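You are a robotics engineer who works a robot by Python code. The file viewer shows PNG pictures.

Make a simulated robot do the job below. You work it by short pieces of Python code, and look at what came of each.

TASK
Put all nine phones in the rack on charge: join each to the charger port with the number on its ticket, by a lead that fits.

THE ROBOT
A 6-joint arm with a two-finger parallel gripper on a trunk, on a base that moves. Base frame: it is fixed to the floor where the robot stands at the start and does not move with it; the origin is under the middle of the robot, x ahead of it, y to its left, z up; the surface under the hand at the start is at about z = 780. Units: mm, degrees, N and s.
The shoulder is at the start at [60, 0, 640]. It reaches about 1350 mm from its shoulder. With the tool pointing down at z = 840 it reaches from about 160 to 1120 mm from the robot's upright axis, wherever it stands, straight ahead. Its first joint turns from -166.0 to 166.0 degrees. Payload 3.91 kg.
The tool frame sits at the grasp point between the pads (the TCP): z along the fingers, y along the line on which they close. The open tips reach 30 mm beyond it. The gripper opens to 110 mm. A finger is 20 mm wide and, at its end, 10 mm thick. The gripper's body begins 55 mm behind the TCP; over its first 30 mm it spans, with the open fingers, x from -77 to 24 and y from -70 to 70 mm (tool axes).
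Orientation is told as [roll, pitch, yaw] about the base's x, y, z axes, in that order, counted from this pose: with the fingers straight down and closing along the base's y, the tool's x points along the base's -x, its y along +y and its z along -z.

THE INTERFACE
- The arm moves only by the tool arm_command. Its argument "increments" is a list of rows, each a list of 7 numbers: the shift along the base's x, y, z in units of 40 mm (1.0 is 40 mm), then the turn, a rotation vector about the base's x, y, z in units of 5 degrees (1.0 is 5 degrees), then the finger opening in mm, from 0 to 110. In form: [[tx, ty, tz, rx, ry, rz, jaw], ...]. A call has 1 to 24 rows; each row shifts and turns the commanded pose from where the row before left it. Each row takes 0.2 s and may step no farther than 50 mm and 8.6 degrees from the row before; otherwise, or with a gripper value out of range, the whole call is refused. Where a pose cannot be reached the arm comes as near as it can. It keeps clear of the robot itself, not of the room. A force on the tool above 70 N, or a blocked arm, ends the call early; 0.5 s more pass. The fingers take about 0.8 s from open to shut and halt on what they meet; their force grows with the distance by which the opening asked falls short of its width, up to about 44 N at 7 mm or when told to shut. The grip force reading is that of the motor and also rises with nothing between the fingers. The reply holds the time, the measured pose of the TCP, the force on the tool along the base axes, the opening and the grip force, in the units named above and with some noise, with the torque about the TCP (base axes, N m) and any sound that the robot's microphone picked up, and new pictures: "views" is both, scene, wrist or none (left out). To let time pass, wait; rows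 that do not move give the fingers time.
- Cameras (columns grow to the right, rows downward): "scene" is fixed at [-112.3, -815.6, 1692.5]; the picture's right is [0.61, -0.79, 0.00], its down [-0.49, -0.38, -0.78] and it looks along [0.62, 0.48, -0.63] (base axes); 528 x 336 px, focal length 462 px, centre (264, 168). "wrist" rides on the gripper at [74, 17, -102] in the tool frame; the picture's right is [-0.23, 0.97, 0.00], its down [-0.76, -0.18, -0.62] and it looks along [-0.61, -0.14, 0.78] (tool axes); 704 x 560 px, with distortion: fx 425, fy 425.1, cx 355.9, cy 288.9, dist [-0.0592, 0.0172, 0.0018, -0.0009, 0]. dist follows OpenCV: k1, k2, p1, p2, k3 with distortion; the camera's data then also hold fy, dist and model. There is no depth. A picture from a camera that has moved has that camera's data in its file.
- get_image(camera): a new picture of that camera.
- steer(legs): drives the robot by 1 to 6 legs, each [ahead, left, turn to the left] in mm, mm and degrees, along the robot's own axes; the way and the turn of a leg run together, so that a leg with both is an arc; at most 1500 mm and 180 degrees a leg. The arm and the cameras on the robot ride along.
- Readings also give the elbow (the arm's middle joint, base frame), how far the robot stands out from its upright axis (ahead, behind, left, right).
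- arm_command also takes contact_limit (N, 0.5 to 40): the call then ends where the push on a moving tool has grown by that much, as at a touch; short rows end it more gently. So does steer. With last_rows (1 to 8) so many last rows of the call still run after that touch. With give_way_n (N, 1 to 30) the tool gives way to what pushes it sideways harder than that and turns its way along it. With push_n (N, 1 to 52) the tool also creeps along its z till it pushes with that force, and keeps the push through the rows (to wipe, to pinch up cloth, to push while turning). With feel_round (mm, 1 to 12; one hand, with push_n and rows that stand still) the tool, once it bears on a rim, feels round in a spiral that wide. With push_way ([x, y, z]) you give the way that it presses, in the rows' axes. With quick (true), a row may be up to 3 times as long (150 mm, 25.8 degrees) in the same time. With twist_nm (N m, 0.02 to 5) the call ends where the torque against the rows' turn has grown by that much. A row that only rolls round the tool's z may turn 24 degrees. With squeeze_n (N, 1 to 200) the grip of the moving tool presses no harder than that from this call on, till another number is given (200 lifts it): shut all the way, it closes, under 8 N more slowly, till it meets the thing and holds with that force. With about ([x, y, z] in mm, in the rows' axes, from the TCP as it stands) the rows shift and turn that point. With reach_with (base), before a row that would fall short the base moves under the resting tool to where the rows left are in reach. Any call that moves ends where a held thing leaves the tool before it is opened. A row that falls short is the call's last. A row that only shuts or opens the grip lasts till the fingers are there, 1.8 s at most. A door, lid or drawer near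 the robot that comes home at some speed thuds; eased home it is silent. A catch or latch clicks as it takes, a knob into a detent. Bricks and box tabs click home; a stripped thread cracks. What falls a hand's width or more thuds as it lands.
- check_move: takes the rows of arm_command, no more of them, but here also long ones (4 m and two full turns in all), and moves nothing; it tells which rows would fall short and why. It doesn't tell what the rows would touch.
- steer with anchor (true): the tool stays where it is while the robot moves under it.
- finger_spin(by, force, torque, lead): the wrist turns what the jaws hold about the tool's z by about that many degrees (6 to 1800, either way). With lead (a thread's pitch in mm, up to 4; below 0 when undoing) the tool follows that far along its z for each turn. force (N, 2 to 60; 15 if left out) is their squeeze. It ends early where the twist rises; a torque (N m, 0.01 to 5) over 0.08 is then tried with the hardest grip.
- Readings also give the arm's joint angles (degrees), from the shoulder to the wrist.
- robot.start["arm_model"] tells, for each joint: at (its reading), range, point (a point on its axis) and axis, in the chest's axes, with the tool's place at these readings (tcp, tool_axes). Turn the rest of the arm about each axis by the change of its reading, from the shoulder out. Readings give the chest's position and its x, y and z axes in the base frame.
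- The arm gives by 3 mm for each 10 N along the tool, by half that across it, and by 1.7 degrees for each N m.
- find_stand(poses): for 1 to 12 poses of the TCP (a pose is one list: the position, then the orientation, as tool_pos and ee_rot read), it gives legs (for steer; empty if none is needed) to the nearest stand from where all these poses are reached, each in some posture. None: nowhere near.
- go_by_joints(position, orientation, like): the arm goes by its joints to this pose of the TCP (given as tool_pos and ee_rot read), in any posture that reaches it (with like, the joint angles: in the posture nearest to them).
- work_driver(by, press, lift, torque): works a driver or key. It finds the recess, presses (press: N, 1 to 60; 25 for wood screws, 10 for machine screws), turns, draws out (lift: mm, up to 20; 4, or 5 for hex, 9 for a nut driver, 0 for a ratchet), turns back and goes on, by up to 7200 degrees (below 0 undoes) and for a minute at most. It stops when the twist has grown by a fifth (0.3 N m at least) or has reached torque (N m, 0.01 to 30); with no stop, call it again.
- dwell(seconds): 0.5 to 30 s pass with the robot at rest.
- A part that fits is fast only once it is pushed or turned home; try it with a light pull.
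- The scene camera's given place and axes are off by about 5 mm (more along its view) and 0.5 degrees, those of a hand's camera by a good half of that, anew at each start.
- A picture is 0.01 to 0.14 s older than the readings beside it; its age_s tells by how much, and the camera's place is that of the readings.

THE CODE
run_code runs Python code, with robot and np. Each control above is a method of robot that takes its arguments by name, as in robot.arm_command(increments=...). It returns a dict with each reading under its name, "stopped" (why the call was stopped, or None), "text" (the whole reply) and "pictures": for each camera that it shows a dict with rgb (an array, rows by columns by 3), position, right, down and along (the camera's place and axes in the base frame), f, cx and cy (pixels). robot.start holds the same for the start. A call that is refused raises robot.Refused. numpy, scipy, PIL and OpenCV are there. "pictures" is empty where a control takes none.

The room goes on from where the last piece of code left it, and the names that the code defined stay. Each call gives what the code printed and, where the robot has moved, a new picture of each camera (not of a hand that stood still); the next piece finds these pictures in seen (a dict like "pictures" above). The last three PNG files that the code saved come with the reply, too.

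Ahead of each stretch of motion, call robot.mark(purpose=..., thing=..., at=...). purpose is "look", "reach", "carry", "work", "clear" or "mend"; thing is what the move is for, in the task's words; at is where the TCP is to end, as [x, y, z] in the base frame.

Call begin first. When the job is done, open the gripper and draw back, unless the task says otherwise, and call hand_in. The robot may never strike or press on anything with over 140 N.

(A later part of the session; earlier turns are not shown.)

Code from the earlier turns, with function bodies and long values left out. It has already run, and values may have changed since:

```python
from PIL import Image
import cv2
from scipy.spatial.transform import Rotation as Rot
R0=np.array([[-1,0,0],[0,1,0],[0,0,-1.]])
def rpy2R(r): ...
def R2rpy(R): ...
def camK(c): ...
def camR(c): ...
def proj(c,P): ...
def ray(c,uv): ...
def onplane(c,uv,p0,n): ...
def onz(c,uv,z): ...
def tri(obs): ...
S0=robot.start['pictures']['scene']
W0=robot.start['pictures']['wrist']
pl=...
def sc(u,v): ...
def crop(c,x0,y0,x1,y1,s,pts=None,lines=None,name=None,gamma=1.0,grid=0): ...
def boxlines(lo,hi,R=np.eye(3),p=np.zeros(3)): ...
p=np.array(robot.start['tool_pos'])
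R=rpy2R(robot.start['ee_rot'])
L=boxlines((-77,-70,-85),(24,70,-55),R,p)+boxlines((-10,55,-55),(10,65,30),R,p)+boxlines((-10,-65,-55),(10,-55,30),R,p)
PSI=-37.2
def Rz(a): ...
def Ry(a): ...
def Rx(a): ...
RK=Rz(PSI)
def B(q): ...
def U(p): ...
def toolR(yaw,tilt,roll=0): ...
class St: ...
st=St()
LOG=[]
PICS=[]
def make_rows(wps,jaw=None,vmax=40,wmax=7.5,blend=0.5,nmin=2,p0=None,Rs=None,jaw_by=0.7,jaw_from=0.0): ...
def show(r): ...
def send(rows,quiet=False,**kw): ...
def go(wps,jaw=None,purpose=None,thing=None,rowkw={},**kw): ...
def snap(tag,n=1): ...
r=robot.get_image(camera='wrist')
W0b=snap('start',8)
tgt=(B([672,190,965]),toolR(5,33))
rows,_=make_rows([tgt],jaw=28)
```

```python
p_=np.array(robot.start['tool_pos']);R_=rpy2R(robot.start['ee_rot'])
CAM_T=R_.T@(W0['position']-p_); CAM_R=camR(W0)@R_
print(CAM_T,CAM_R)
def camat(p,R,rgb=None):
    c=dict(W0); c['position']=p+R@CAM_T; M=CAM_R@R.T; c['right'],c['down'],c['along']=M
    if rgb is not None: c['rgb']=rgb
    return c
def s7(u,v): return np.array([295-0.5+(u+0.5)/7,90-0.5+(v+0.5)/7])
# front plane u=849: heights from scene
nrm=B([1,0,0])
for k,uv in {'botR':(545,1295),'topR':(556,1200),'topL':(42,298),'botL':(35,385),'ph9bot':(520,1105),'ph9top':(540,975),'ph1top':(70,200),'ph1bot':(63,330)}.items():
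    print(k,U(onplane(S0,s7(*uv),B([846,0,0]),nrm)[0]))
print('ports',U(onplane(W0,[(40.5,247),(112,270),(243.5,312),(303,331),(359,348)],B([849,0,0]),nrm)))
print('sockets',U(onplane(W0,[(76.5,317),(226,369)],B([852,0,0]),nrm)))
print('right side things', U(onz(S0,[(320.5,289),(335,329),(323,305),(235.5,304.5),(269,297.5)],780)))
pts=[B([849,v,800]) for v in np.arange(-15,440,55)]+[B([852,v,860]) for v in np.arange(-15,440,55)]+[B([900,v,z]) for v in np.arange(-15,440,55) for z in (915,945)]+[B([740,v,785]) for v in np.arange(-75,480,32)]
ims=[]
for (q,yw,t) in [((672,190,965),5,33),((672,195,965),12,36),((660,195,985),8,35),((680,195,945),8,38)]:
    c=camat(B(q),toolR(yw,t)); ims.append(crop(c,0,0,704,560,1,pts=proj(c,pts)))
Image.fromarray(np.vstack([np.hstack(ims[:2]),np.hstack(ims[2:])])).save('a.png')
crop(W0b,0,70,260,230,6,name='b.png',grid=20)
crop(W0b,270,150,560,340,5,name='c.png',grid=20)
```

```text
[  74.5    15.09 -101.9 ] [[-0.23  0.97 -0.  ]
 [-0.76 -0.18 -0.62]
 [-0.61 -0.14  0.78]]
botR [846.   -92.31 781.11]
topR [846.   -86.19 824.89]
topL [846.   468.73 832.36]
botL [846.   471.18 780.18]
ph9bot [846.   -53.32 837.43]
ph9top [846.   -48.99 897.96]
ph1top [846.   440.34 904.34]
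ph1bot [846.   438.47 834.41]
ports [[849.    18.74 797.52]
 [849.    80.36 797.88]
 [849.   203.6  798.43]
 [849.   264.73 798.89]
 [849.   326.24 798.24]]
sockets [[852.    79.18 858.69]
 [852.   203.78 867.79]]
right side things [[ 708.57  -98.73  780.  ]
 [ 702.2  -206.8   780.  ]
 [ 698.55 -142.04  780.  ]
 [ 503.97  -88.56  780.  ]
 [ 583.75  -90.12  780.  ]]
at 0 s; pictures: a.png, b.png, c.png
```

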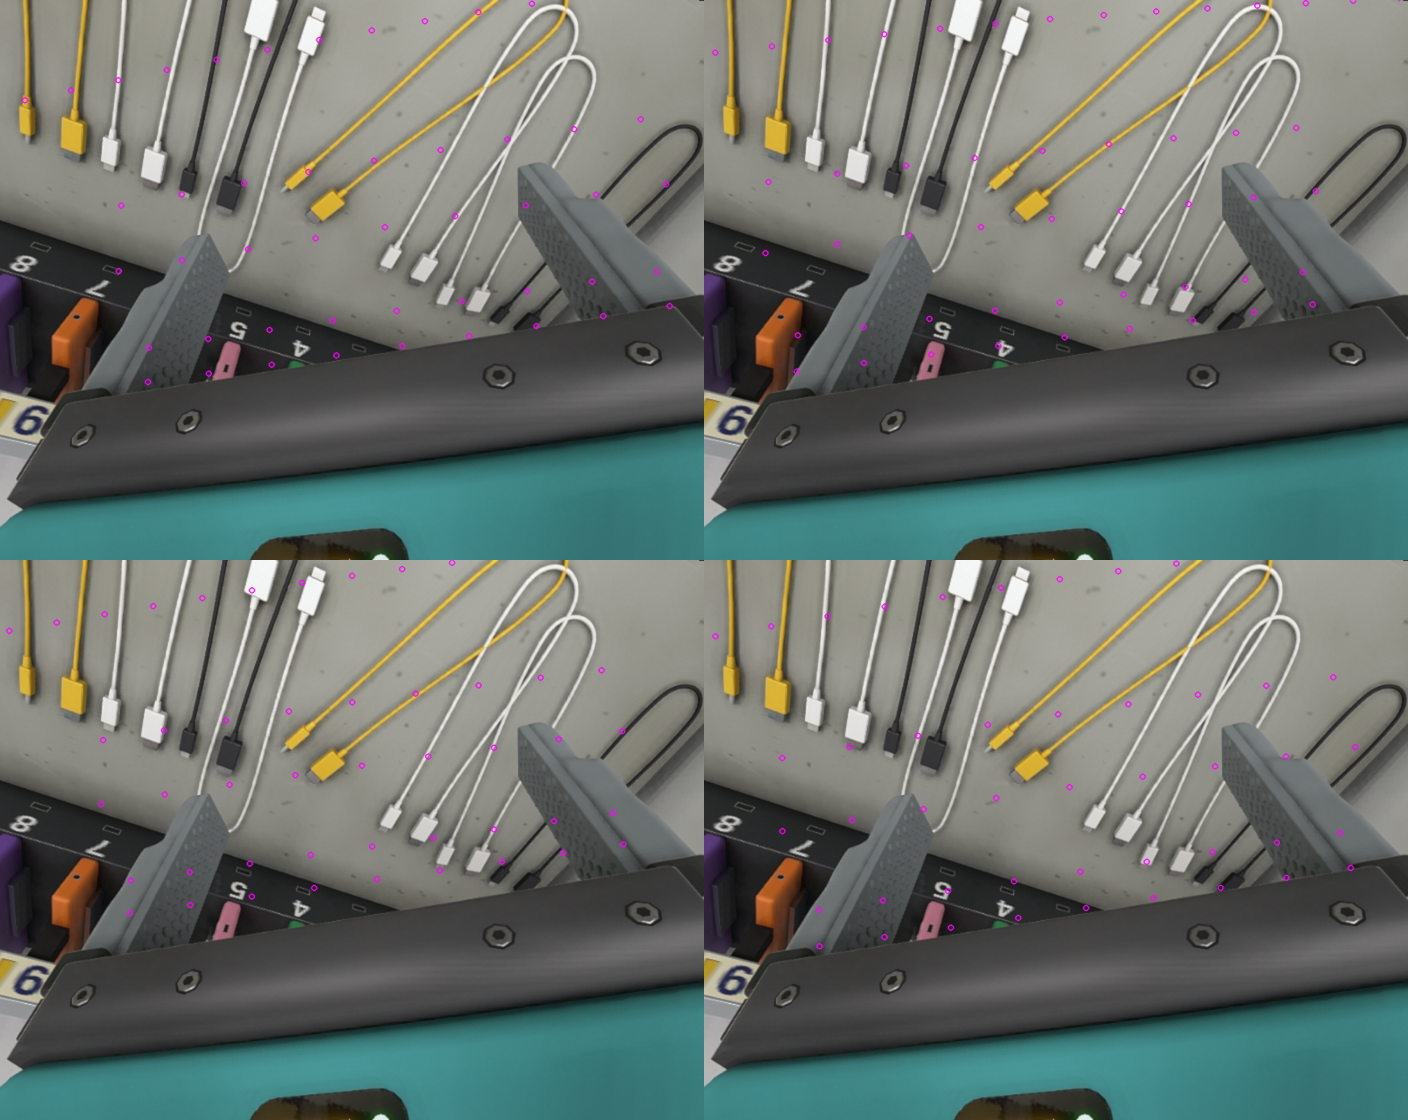

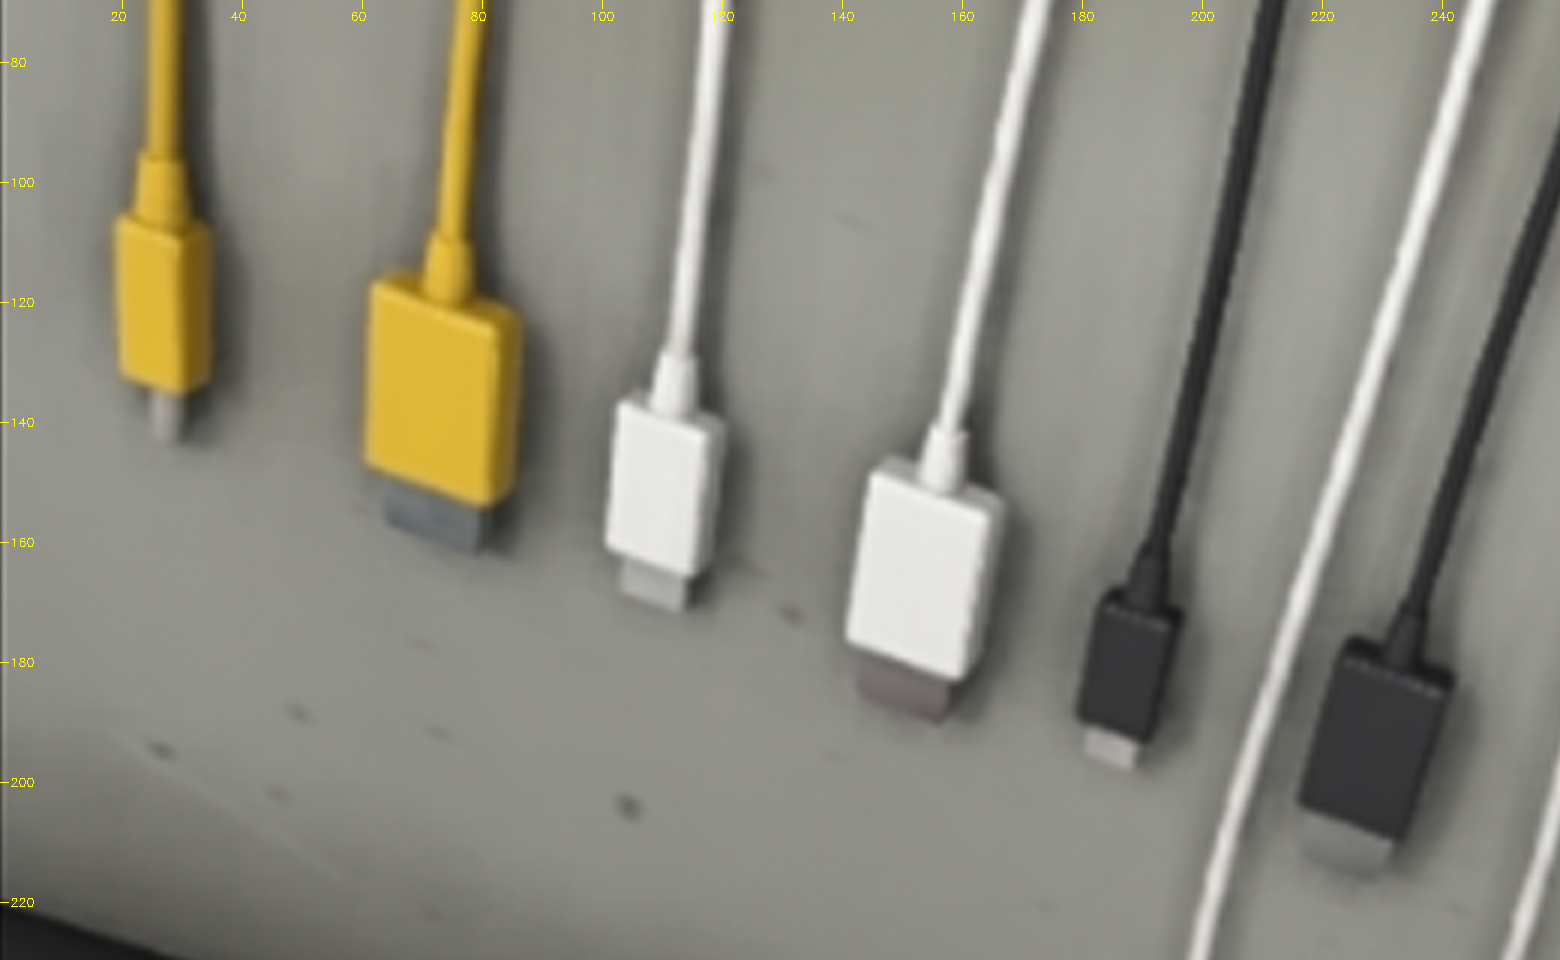

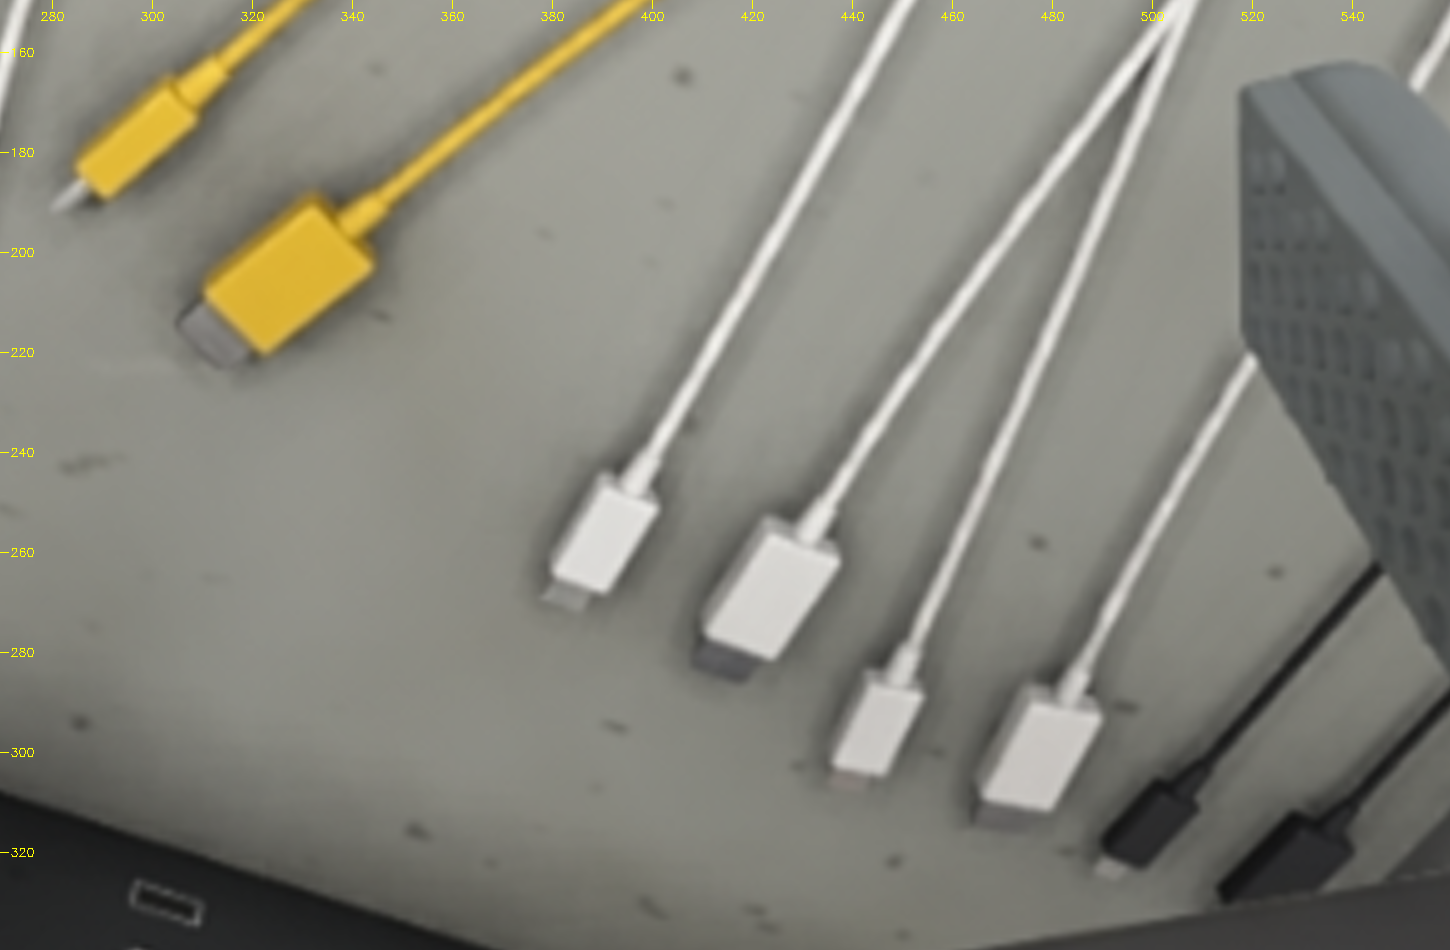

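```python
r=go([(B([665,192,960]),toolR(3,39))],jaw=30,purpose='look',thing='tickets, phone sockets and charger ports')
L1=snap('look1',6)
print(L1['position'], st.R.T@(L1['position']-st.p))
def up(c,x0=0,y0=0,x1=704,y1=560,s=2,name='a.png',**k):
    o=crop(c,x0,y0,x1,y1,s,**k); o=np.ascontiguousarray(o[::-1,::-1]); Image.fromarray(o).save(name); return o
up(L1,0,0,704,420,2.4,name='a.png',gamma=0.8)
```

```text
t 3.1 stop None | rack [664.41 191.33 961.9 ] err [-0.59 -0.67  1.9 ] rot err [-0.08  0.1   0.14] | F [0.82 0.24 1.  ] T [-0.02 -0.   -0.02] gap 29.7 gf 0.2 J [20.4, -7.4, 0.0, 113.9, -14.6, 36.1, 22.6]
    joints allow a turn about the tool's z of: [150.0, -190.0]
[ 552.8 -168.8  994.8] [  72.95   14.18 -103.85]
at 3 s; pictures: scene, wrist, a.png
```

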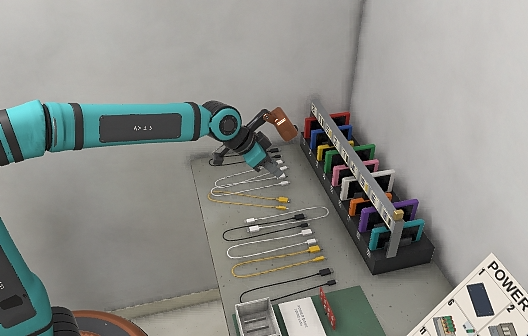

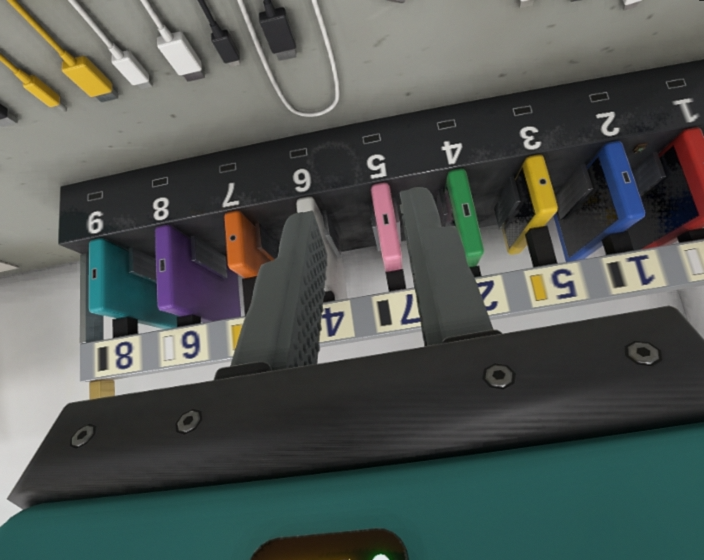

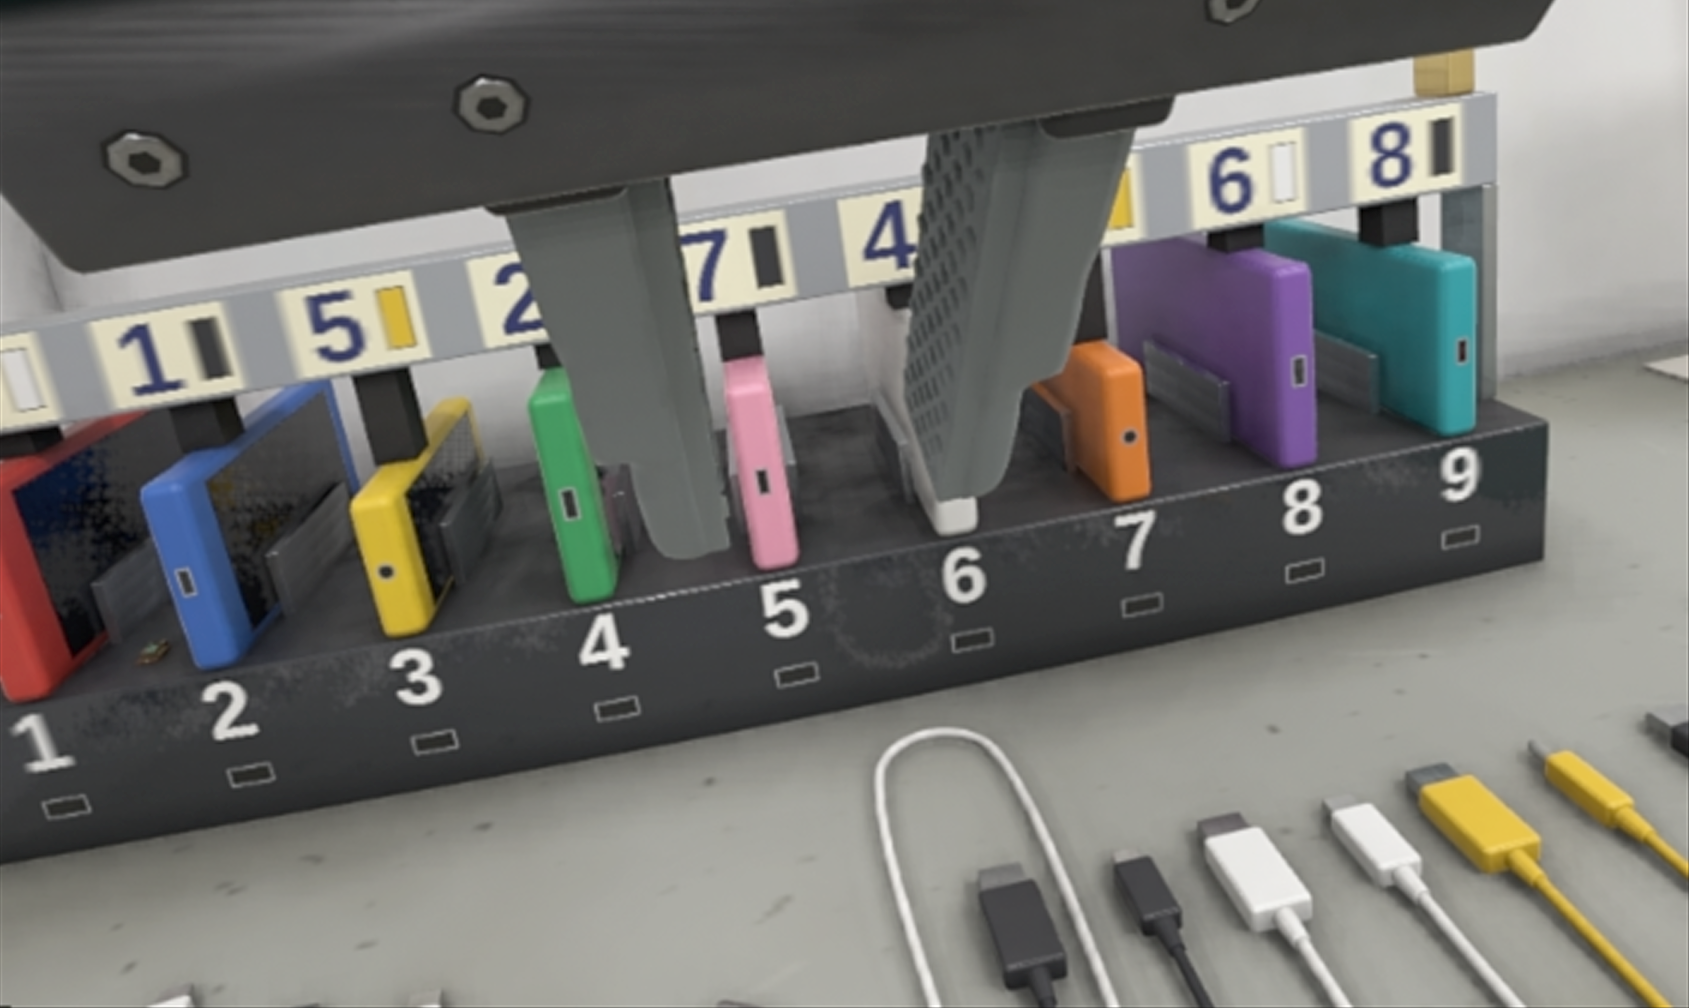

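```python
CN=camat(np.zeros(3),np.eye(3))
def fingl(g):
    return boxlines((-10,g/2,-55),(10,g/2+10,30))+boxlines((-10,-g/2-10,-55),(10,-g/2,30))
o1=crop(W0b,130,215,260,345,6,grid=10,gamma=0.8,lines=[proj(CN,l) for l in fingl(110)])
o2=crop(W0b,500,145,630,275,6,grid=10,gamma=0.8,lines=[proj(CN,l) for l in fingl(110)])
Image.fromarray(np.hstack([o1,o2])).save('a.png')
crop(L1,235,170,495,380,6,grid=10,gamma=0.7,lines=[proj(CN,l) for l in fingl(30)],name='b.png')
print('rail ends',onplane(CN,[(65,402),(672,307),(9,497),(83,435),(189,422),(499,376),(644,353)],[24,0,0],[1,0,0]))
print('wall/table edge',U(onz(W0,[(703,163),(637,236),(565,312)],780)))
S1=seen['scene']
p1=np.array(st.last['tool_pos']);R1=rpy2R(st.last['ee_rot'])
bb=((-80,-25,-135),(-55,25,-60))
o1=crop(S0,200,50,320,180,6,lines=[proj(S0,l) for l in boxlines(*bb,R_,p_)],gamma=0.8)
o2=crop(S1,200,70,320,200,6,lines=[proj(S1,l) for l in boxlines(*bb,R1,p1)],gamma=0.8)
o3=crop(W0b,584,90,704,350,3,grid=20)
Image.fromarray(np.hstack([o1,o2,o3])).save('c.png')
```

```text
rail ends [[ 24.   -52.01 -54.7 ]
 [ 24.    52.36 -55.08]
 [ 24.   -51.34 -72.5 ]
 [ 24.   -43.52 -62.72]
 [ 24.   -23.7  -62.96]
 [ 24.    24.38 -62.73]
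 [ 24.    44.39 -62.68]]
wall/table edge [[555.75 502.45 780.  ]
 [630.93 505.81 780.  ]
 [731.19 507.68 780.  ]]
at 3 s; pictures: a.png, b.png, c.png
```

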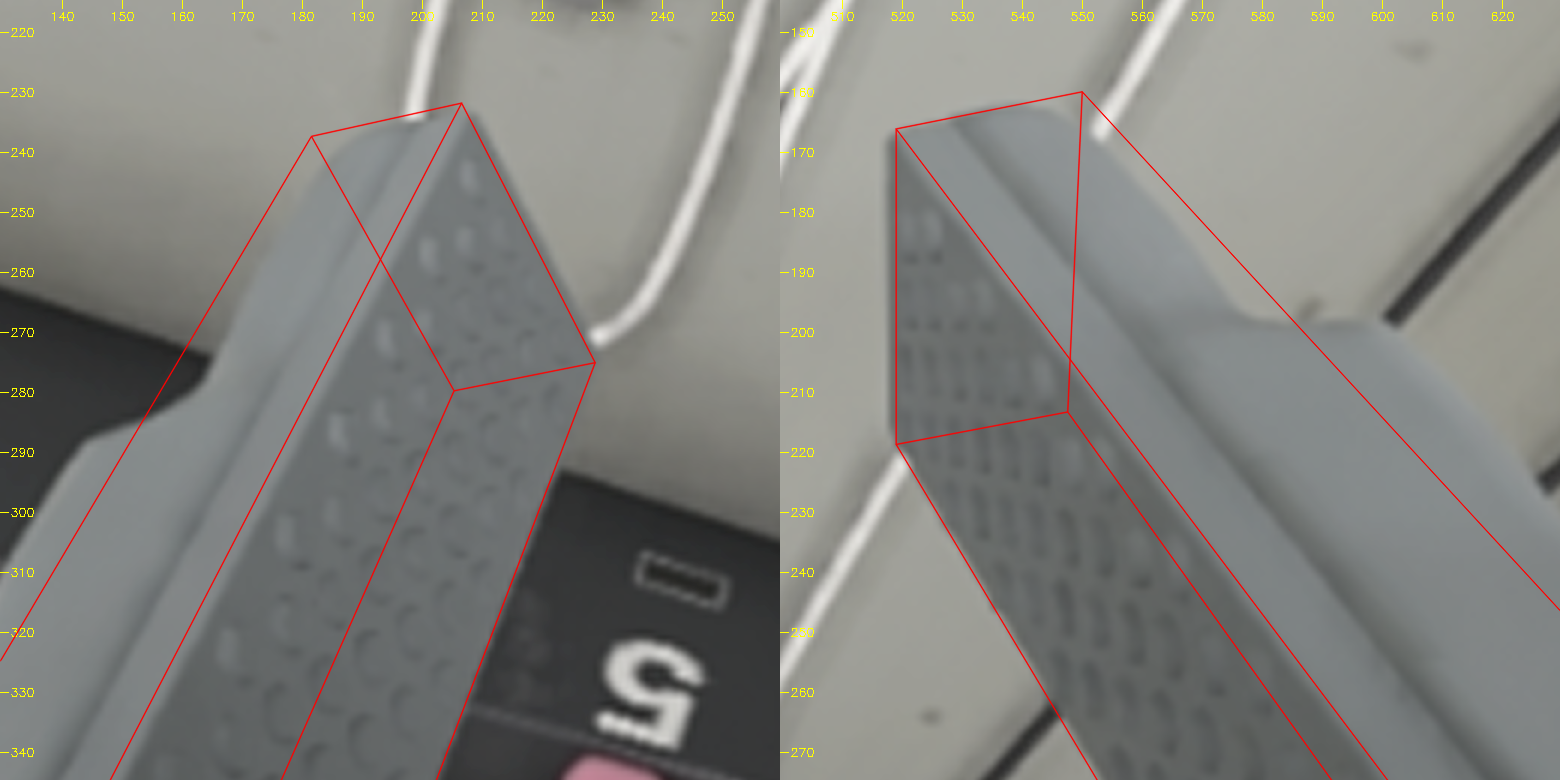

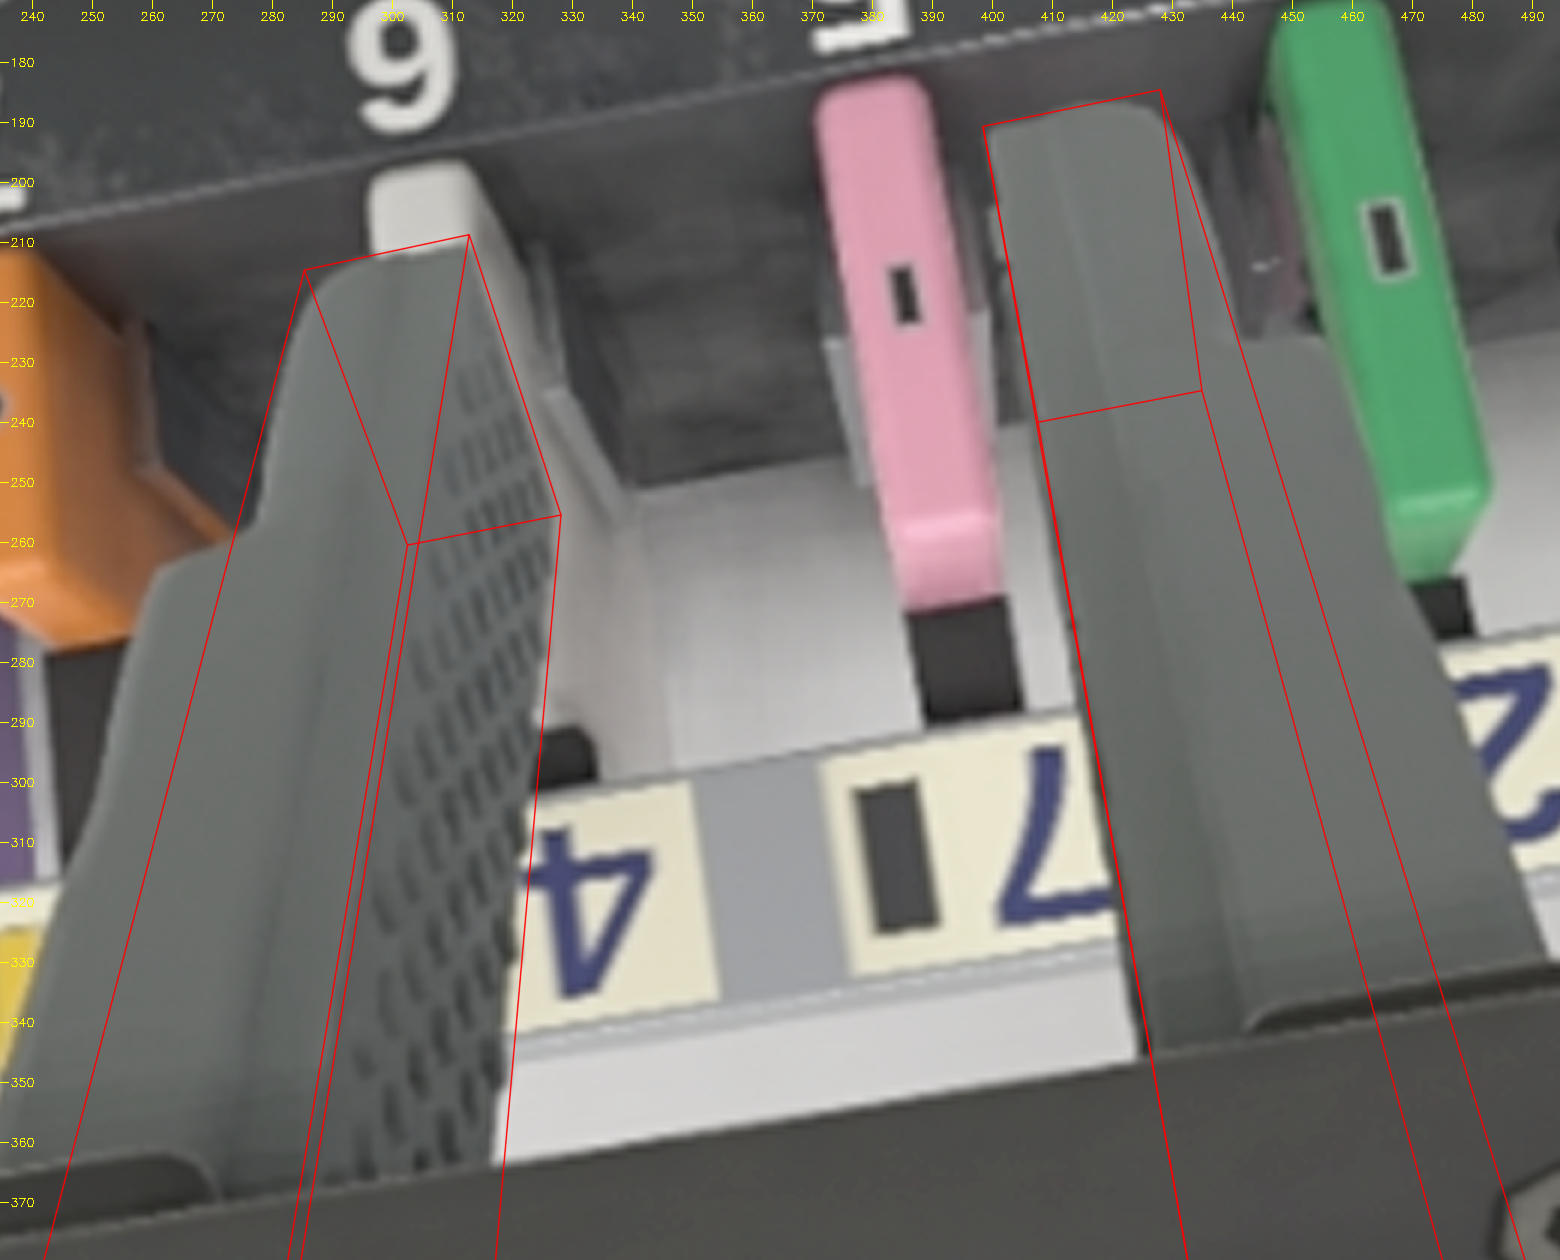

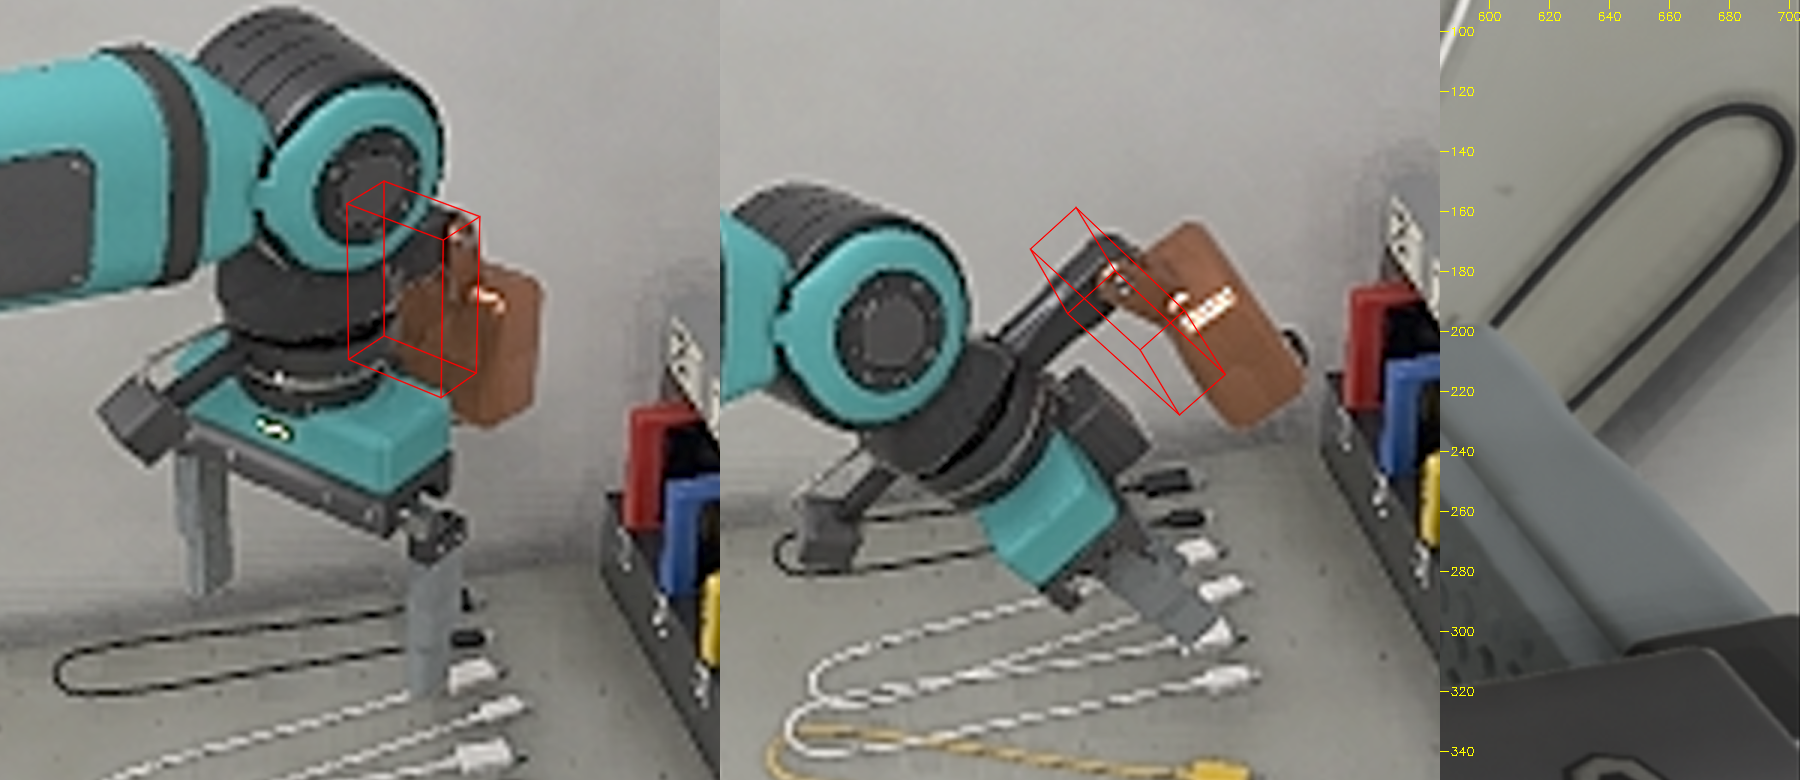

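```python
def rectify(c,org,ex,ey,w,h,s,gamma=1.0):
    """ortho picture of the plane org+a*ex+b*ey (base frame), a,b centred"""
    a=(np.arange(int(w*s))+0.5)/s-w/2; b=(np.arange(int(h*s))+0.5)/s-h/2
    A,Bb=np.meshgrid(a,b)
    P=np.array(org)+A.reshape(-1,1)*np.array(ex)+Bb.reshape(-1,1)*np.array(ey)
    uv=proj(c,P).astype(np.float32)
    q=(P-c['position'])@camR(c).T
    bad=(q[:,2]<5)|(np.hypot(q[:,0],q[:,1])>1.3*q[:,2]); uv[bad]=-100
    o=cv2.remap(c['rgb'],uv[:,0].reshape(A.shape),uv[:,1].reshape(A.shape),cv2.INTER_CUBIC)
    if gamma!=1: o=(255*(o/255.)**gamma).astype(np.uint8)
    return o
eu,ev,ez=RK.T
def front(c,u,v,z,w,h,s,gamma=1.0): return rectify(c,B([u,v,z]),-ev,-ez,w,h,s,gamma)
def top(c,u,v,z,w,h,s,gamma=1.0): return rectify(c,B([u,v,z]),-ev,-eu,w,h,s,gamma)
def fit_rect(c,u,v,z,w,h,rim=0.7,search=4,s=8):
    """find a dark rectangle with a light rim on the plane u; returns v,z,score and pixel"""
    W,H=w+2*search+4,h+2*search+4
    o=front(c,u,v,z,W,H,s).astype(np.float32).min(2)
    tw,th=int((w+4)*s),int((h+4)*s)
    a=(np.arange(tw)+.5)/s-tw/s/2; b=(np.arange(th)+.5)/s-th/s/2; A,Bb=np.meshgrid(a,b)
    d=np.maximum(abs(A)-w/2,abs(Bb)-h/2)
    T=np.where(d<0,0,np.where(d<rim,1,0.25)).astype(np.float32); T=cv2.GaussianBlur(T,(0,0),0.3*s)
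    m=cv2.matchTemplate(o,T,cv2.TM_CCOEFF_NORMED); _,sc_,_,loc=cv2.minMaxLoc(m)
    x=(loc[0]+tw/2)/s-o.shape[1]/s/2; y=(loc[1]+th/2)/s-o.shape[0]/s/2
    q=np.array([u,v-x,z-y]); return q,sc_,proj(c,B(q))[0]
pL={9:(94,195.5),8:(160,182),7:(227.5,167.5),6:(298,153),5:(372,138.5),4:(446.5,124),3:(522.5,110.5),2:(599,96.5),1:(676,83.5)}
pW={8:(40.5,247),7:(112,270),5:(243.5,312),4:(303,331),3:(359,348)}
PL={};PW={}
for k in pL:
    q=U(onplane(L1,pL[k],B([849,0,0]),eu)[0]); q,s_,PL[k]=fit_rect(L1,*q,12.6,5.1); print(k,q,round(s_,2),end=' ')
    if k in pW:
        q=U(onplane(W0b,pW[k],B([849,0,0]),eu)[0]); q,s_,PW[k]=fit_rect(W0b,*q,12.6,5.1); P,e=tri([(L1,PL[k]),(W0b,PW[k])]); print(q,round(s_,2),'tri',U(P),e,end='')
    print()
a=front(L1,849,205,860,620,200,3,0.7); Image.fromarray(a).save('a.png')
a=top(W0b,700,205,786,640,420,2.8); Image.fromarray(a).save('b.png')
a=top(L1,760,100,786,400,200,4.5); Image.fromarray(a).save('c.png')
```

```text
9 [849.   -42.94 801.52] 0.86 
8 [849.    18.47 801.57] 0.89 [849.    18.12 796.9 ] 0.83 tri [838.21  24.68 808.32] [array([-0.2, -0. ]), array([0.2, 0.1])]
7 [849.    79.61 801.62] 0.88 [849.    79.86 797.26] 0.83 tri [838.51  83.8  808.25] [array([0.1, 0. ]), array([-0.1, -0. ])]
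6 [849.   140.75 801.58] 0.89 
5 [849.   201.8  801.57] 0.9 [849.   202.97 797.68] 0.82 tri [839.48 202.18 807.61] [array([ 0.6, -0.1]), array([-0.4, -0.2])]
4 [849.   262.52 801.51] 0.9 [849.   264.36 797.89] 0.8 tri [840.38 261.49 806.95] [array([ 0.9, -0.2]), array([-0.7, -0.2])]
3 [849.   323.36 801.63] 0.9 [849.   325.62 798.12] 0.78 tri [841.14 321.11 806.52] [array([ 1.2, -0.3]), array([-0.8, -0.1])]
2 [849.   384.13 801.64] 0.91 
1 [849.   444.57 801.69] 0.91
at 3 s; pictures: a.png, b.png, c.png
```

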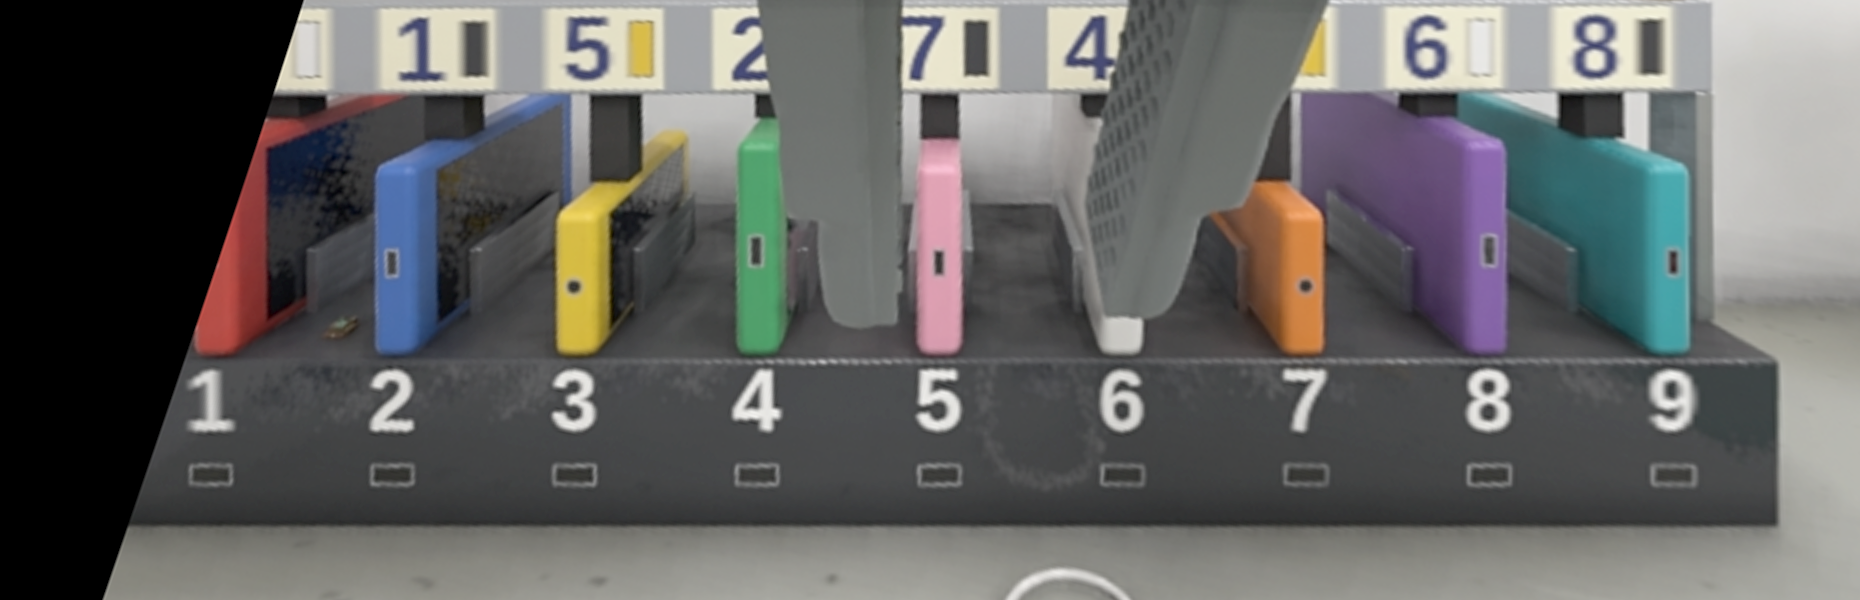

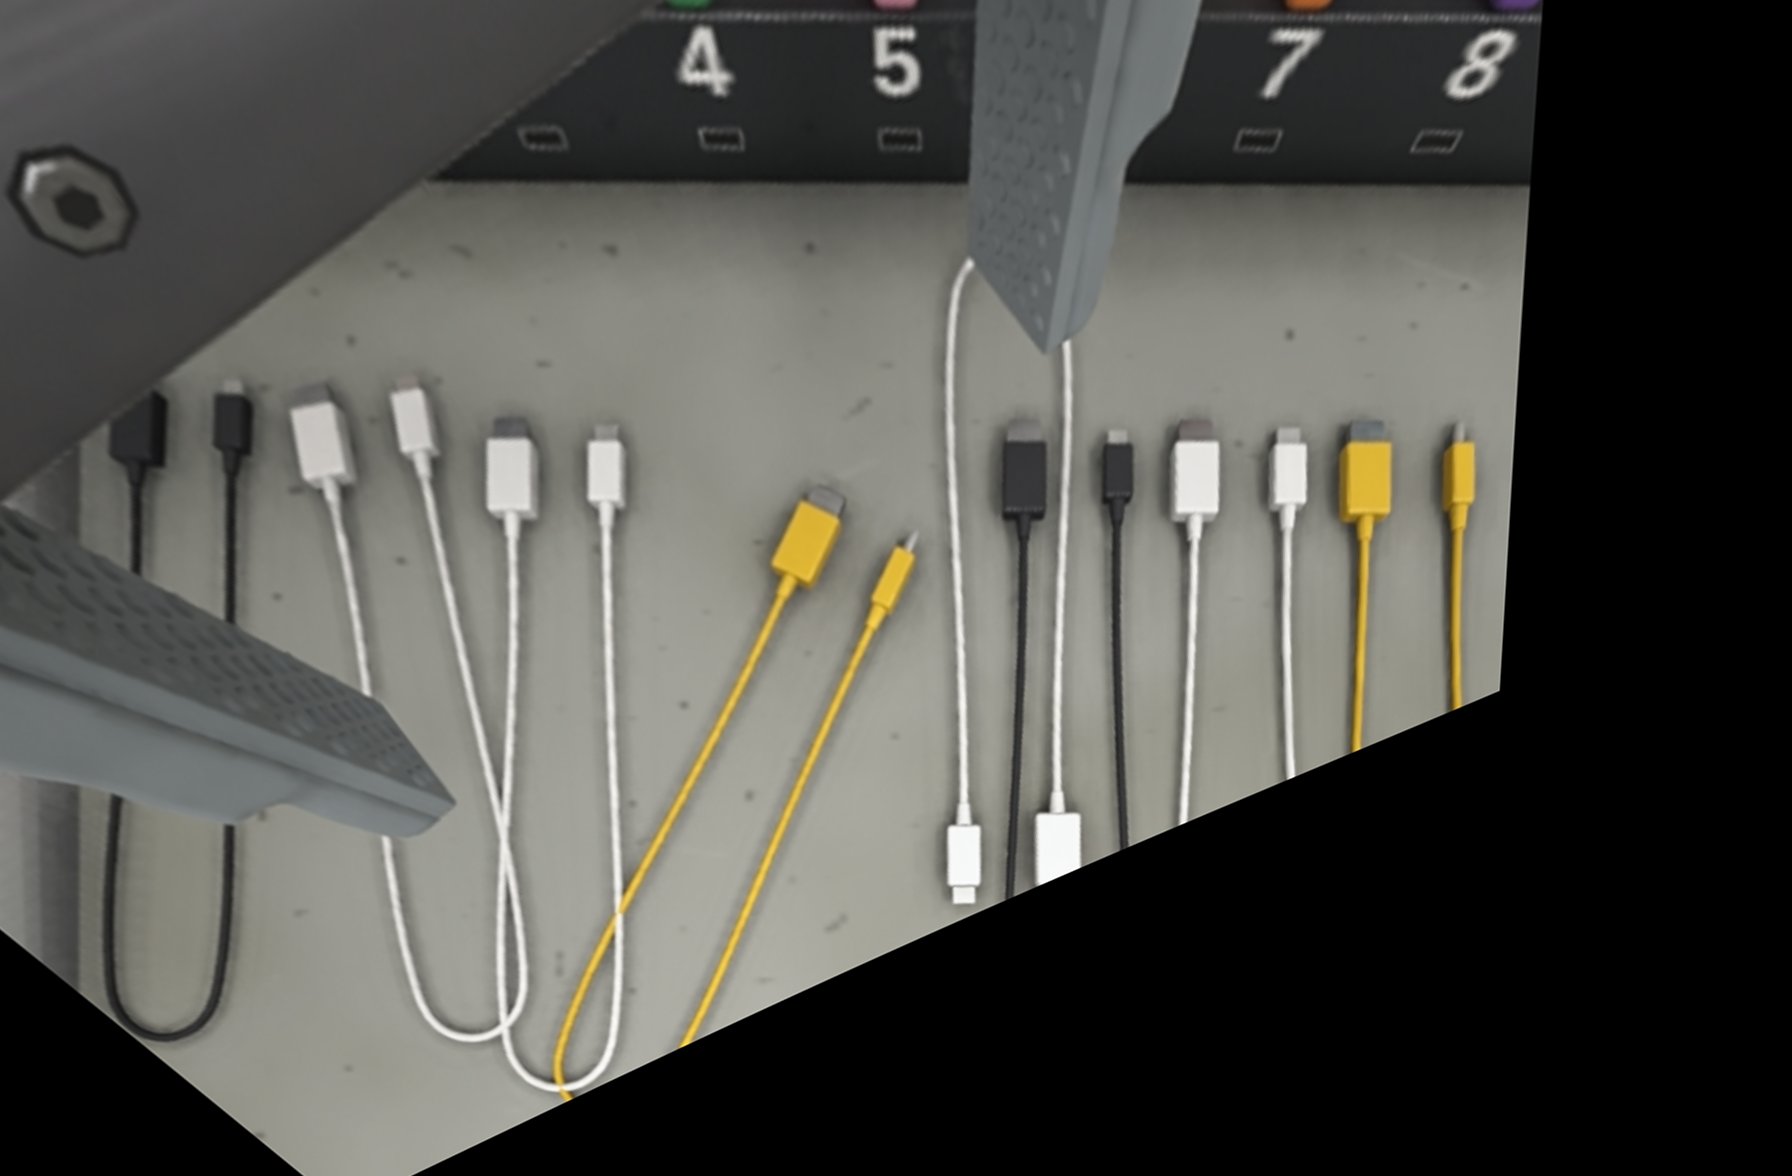

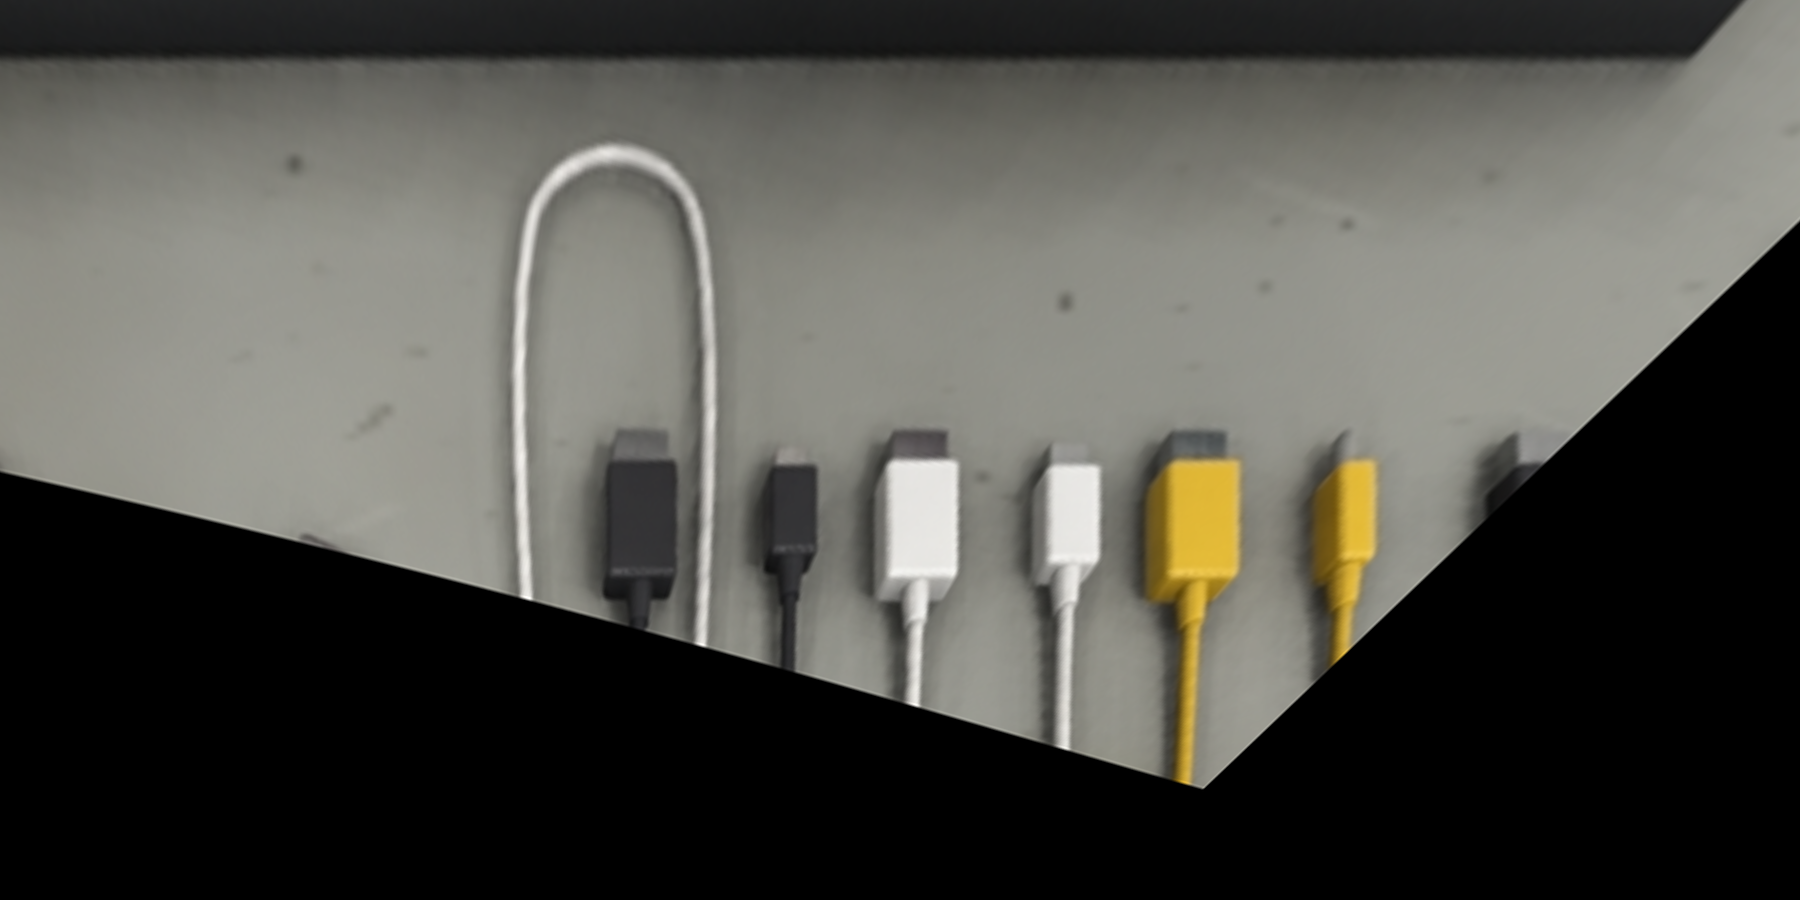

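```python
Ss=[robot.get_image(camera='scene')['pictures']['scene'] for i in range(8)]
S1=dict(Ss[0]); S1['rgb']=np.round(np.mean([s['rgb'].astype(float) for s in Ss],0)).astype(np.uint8)
crop(S1,205,135,345,315,8,name='a.png',grid=10,gamma=0.9)
crop(S1,100,260,260,336,10,name='b.png',grid=10)
o1=crop(S0,210,75,300,175,9,grid=10,gamma=0.7)
o2=crop(S1,205,90,305,190,9,grid=10,gamma=0.7)
Image.fromarray(np.hstack([o1,o2])).save('c.png')
```

```text
at 3 s; pictures: a.png, b.png, c.png
```

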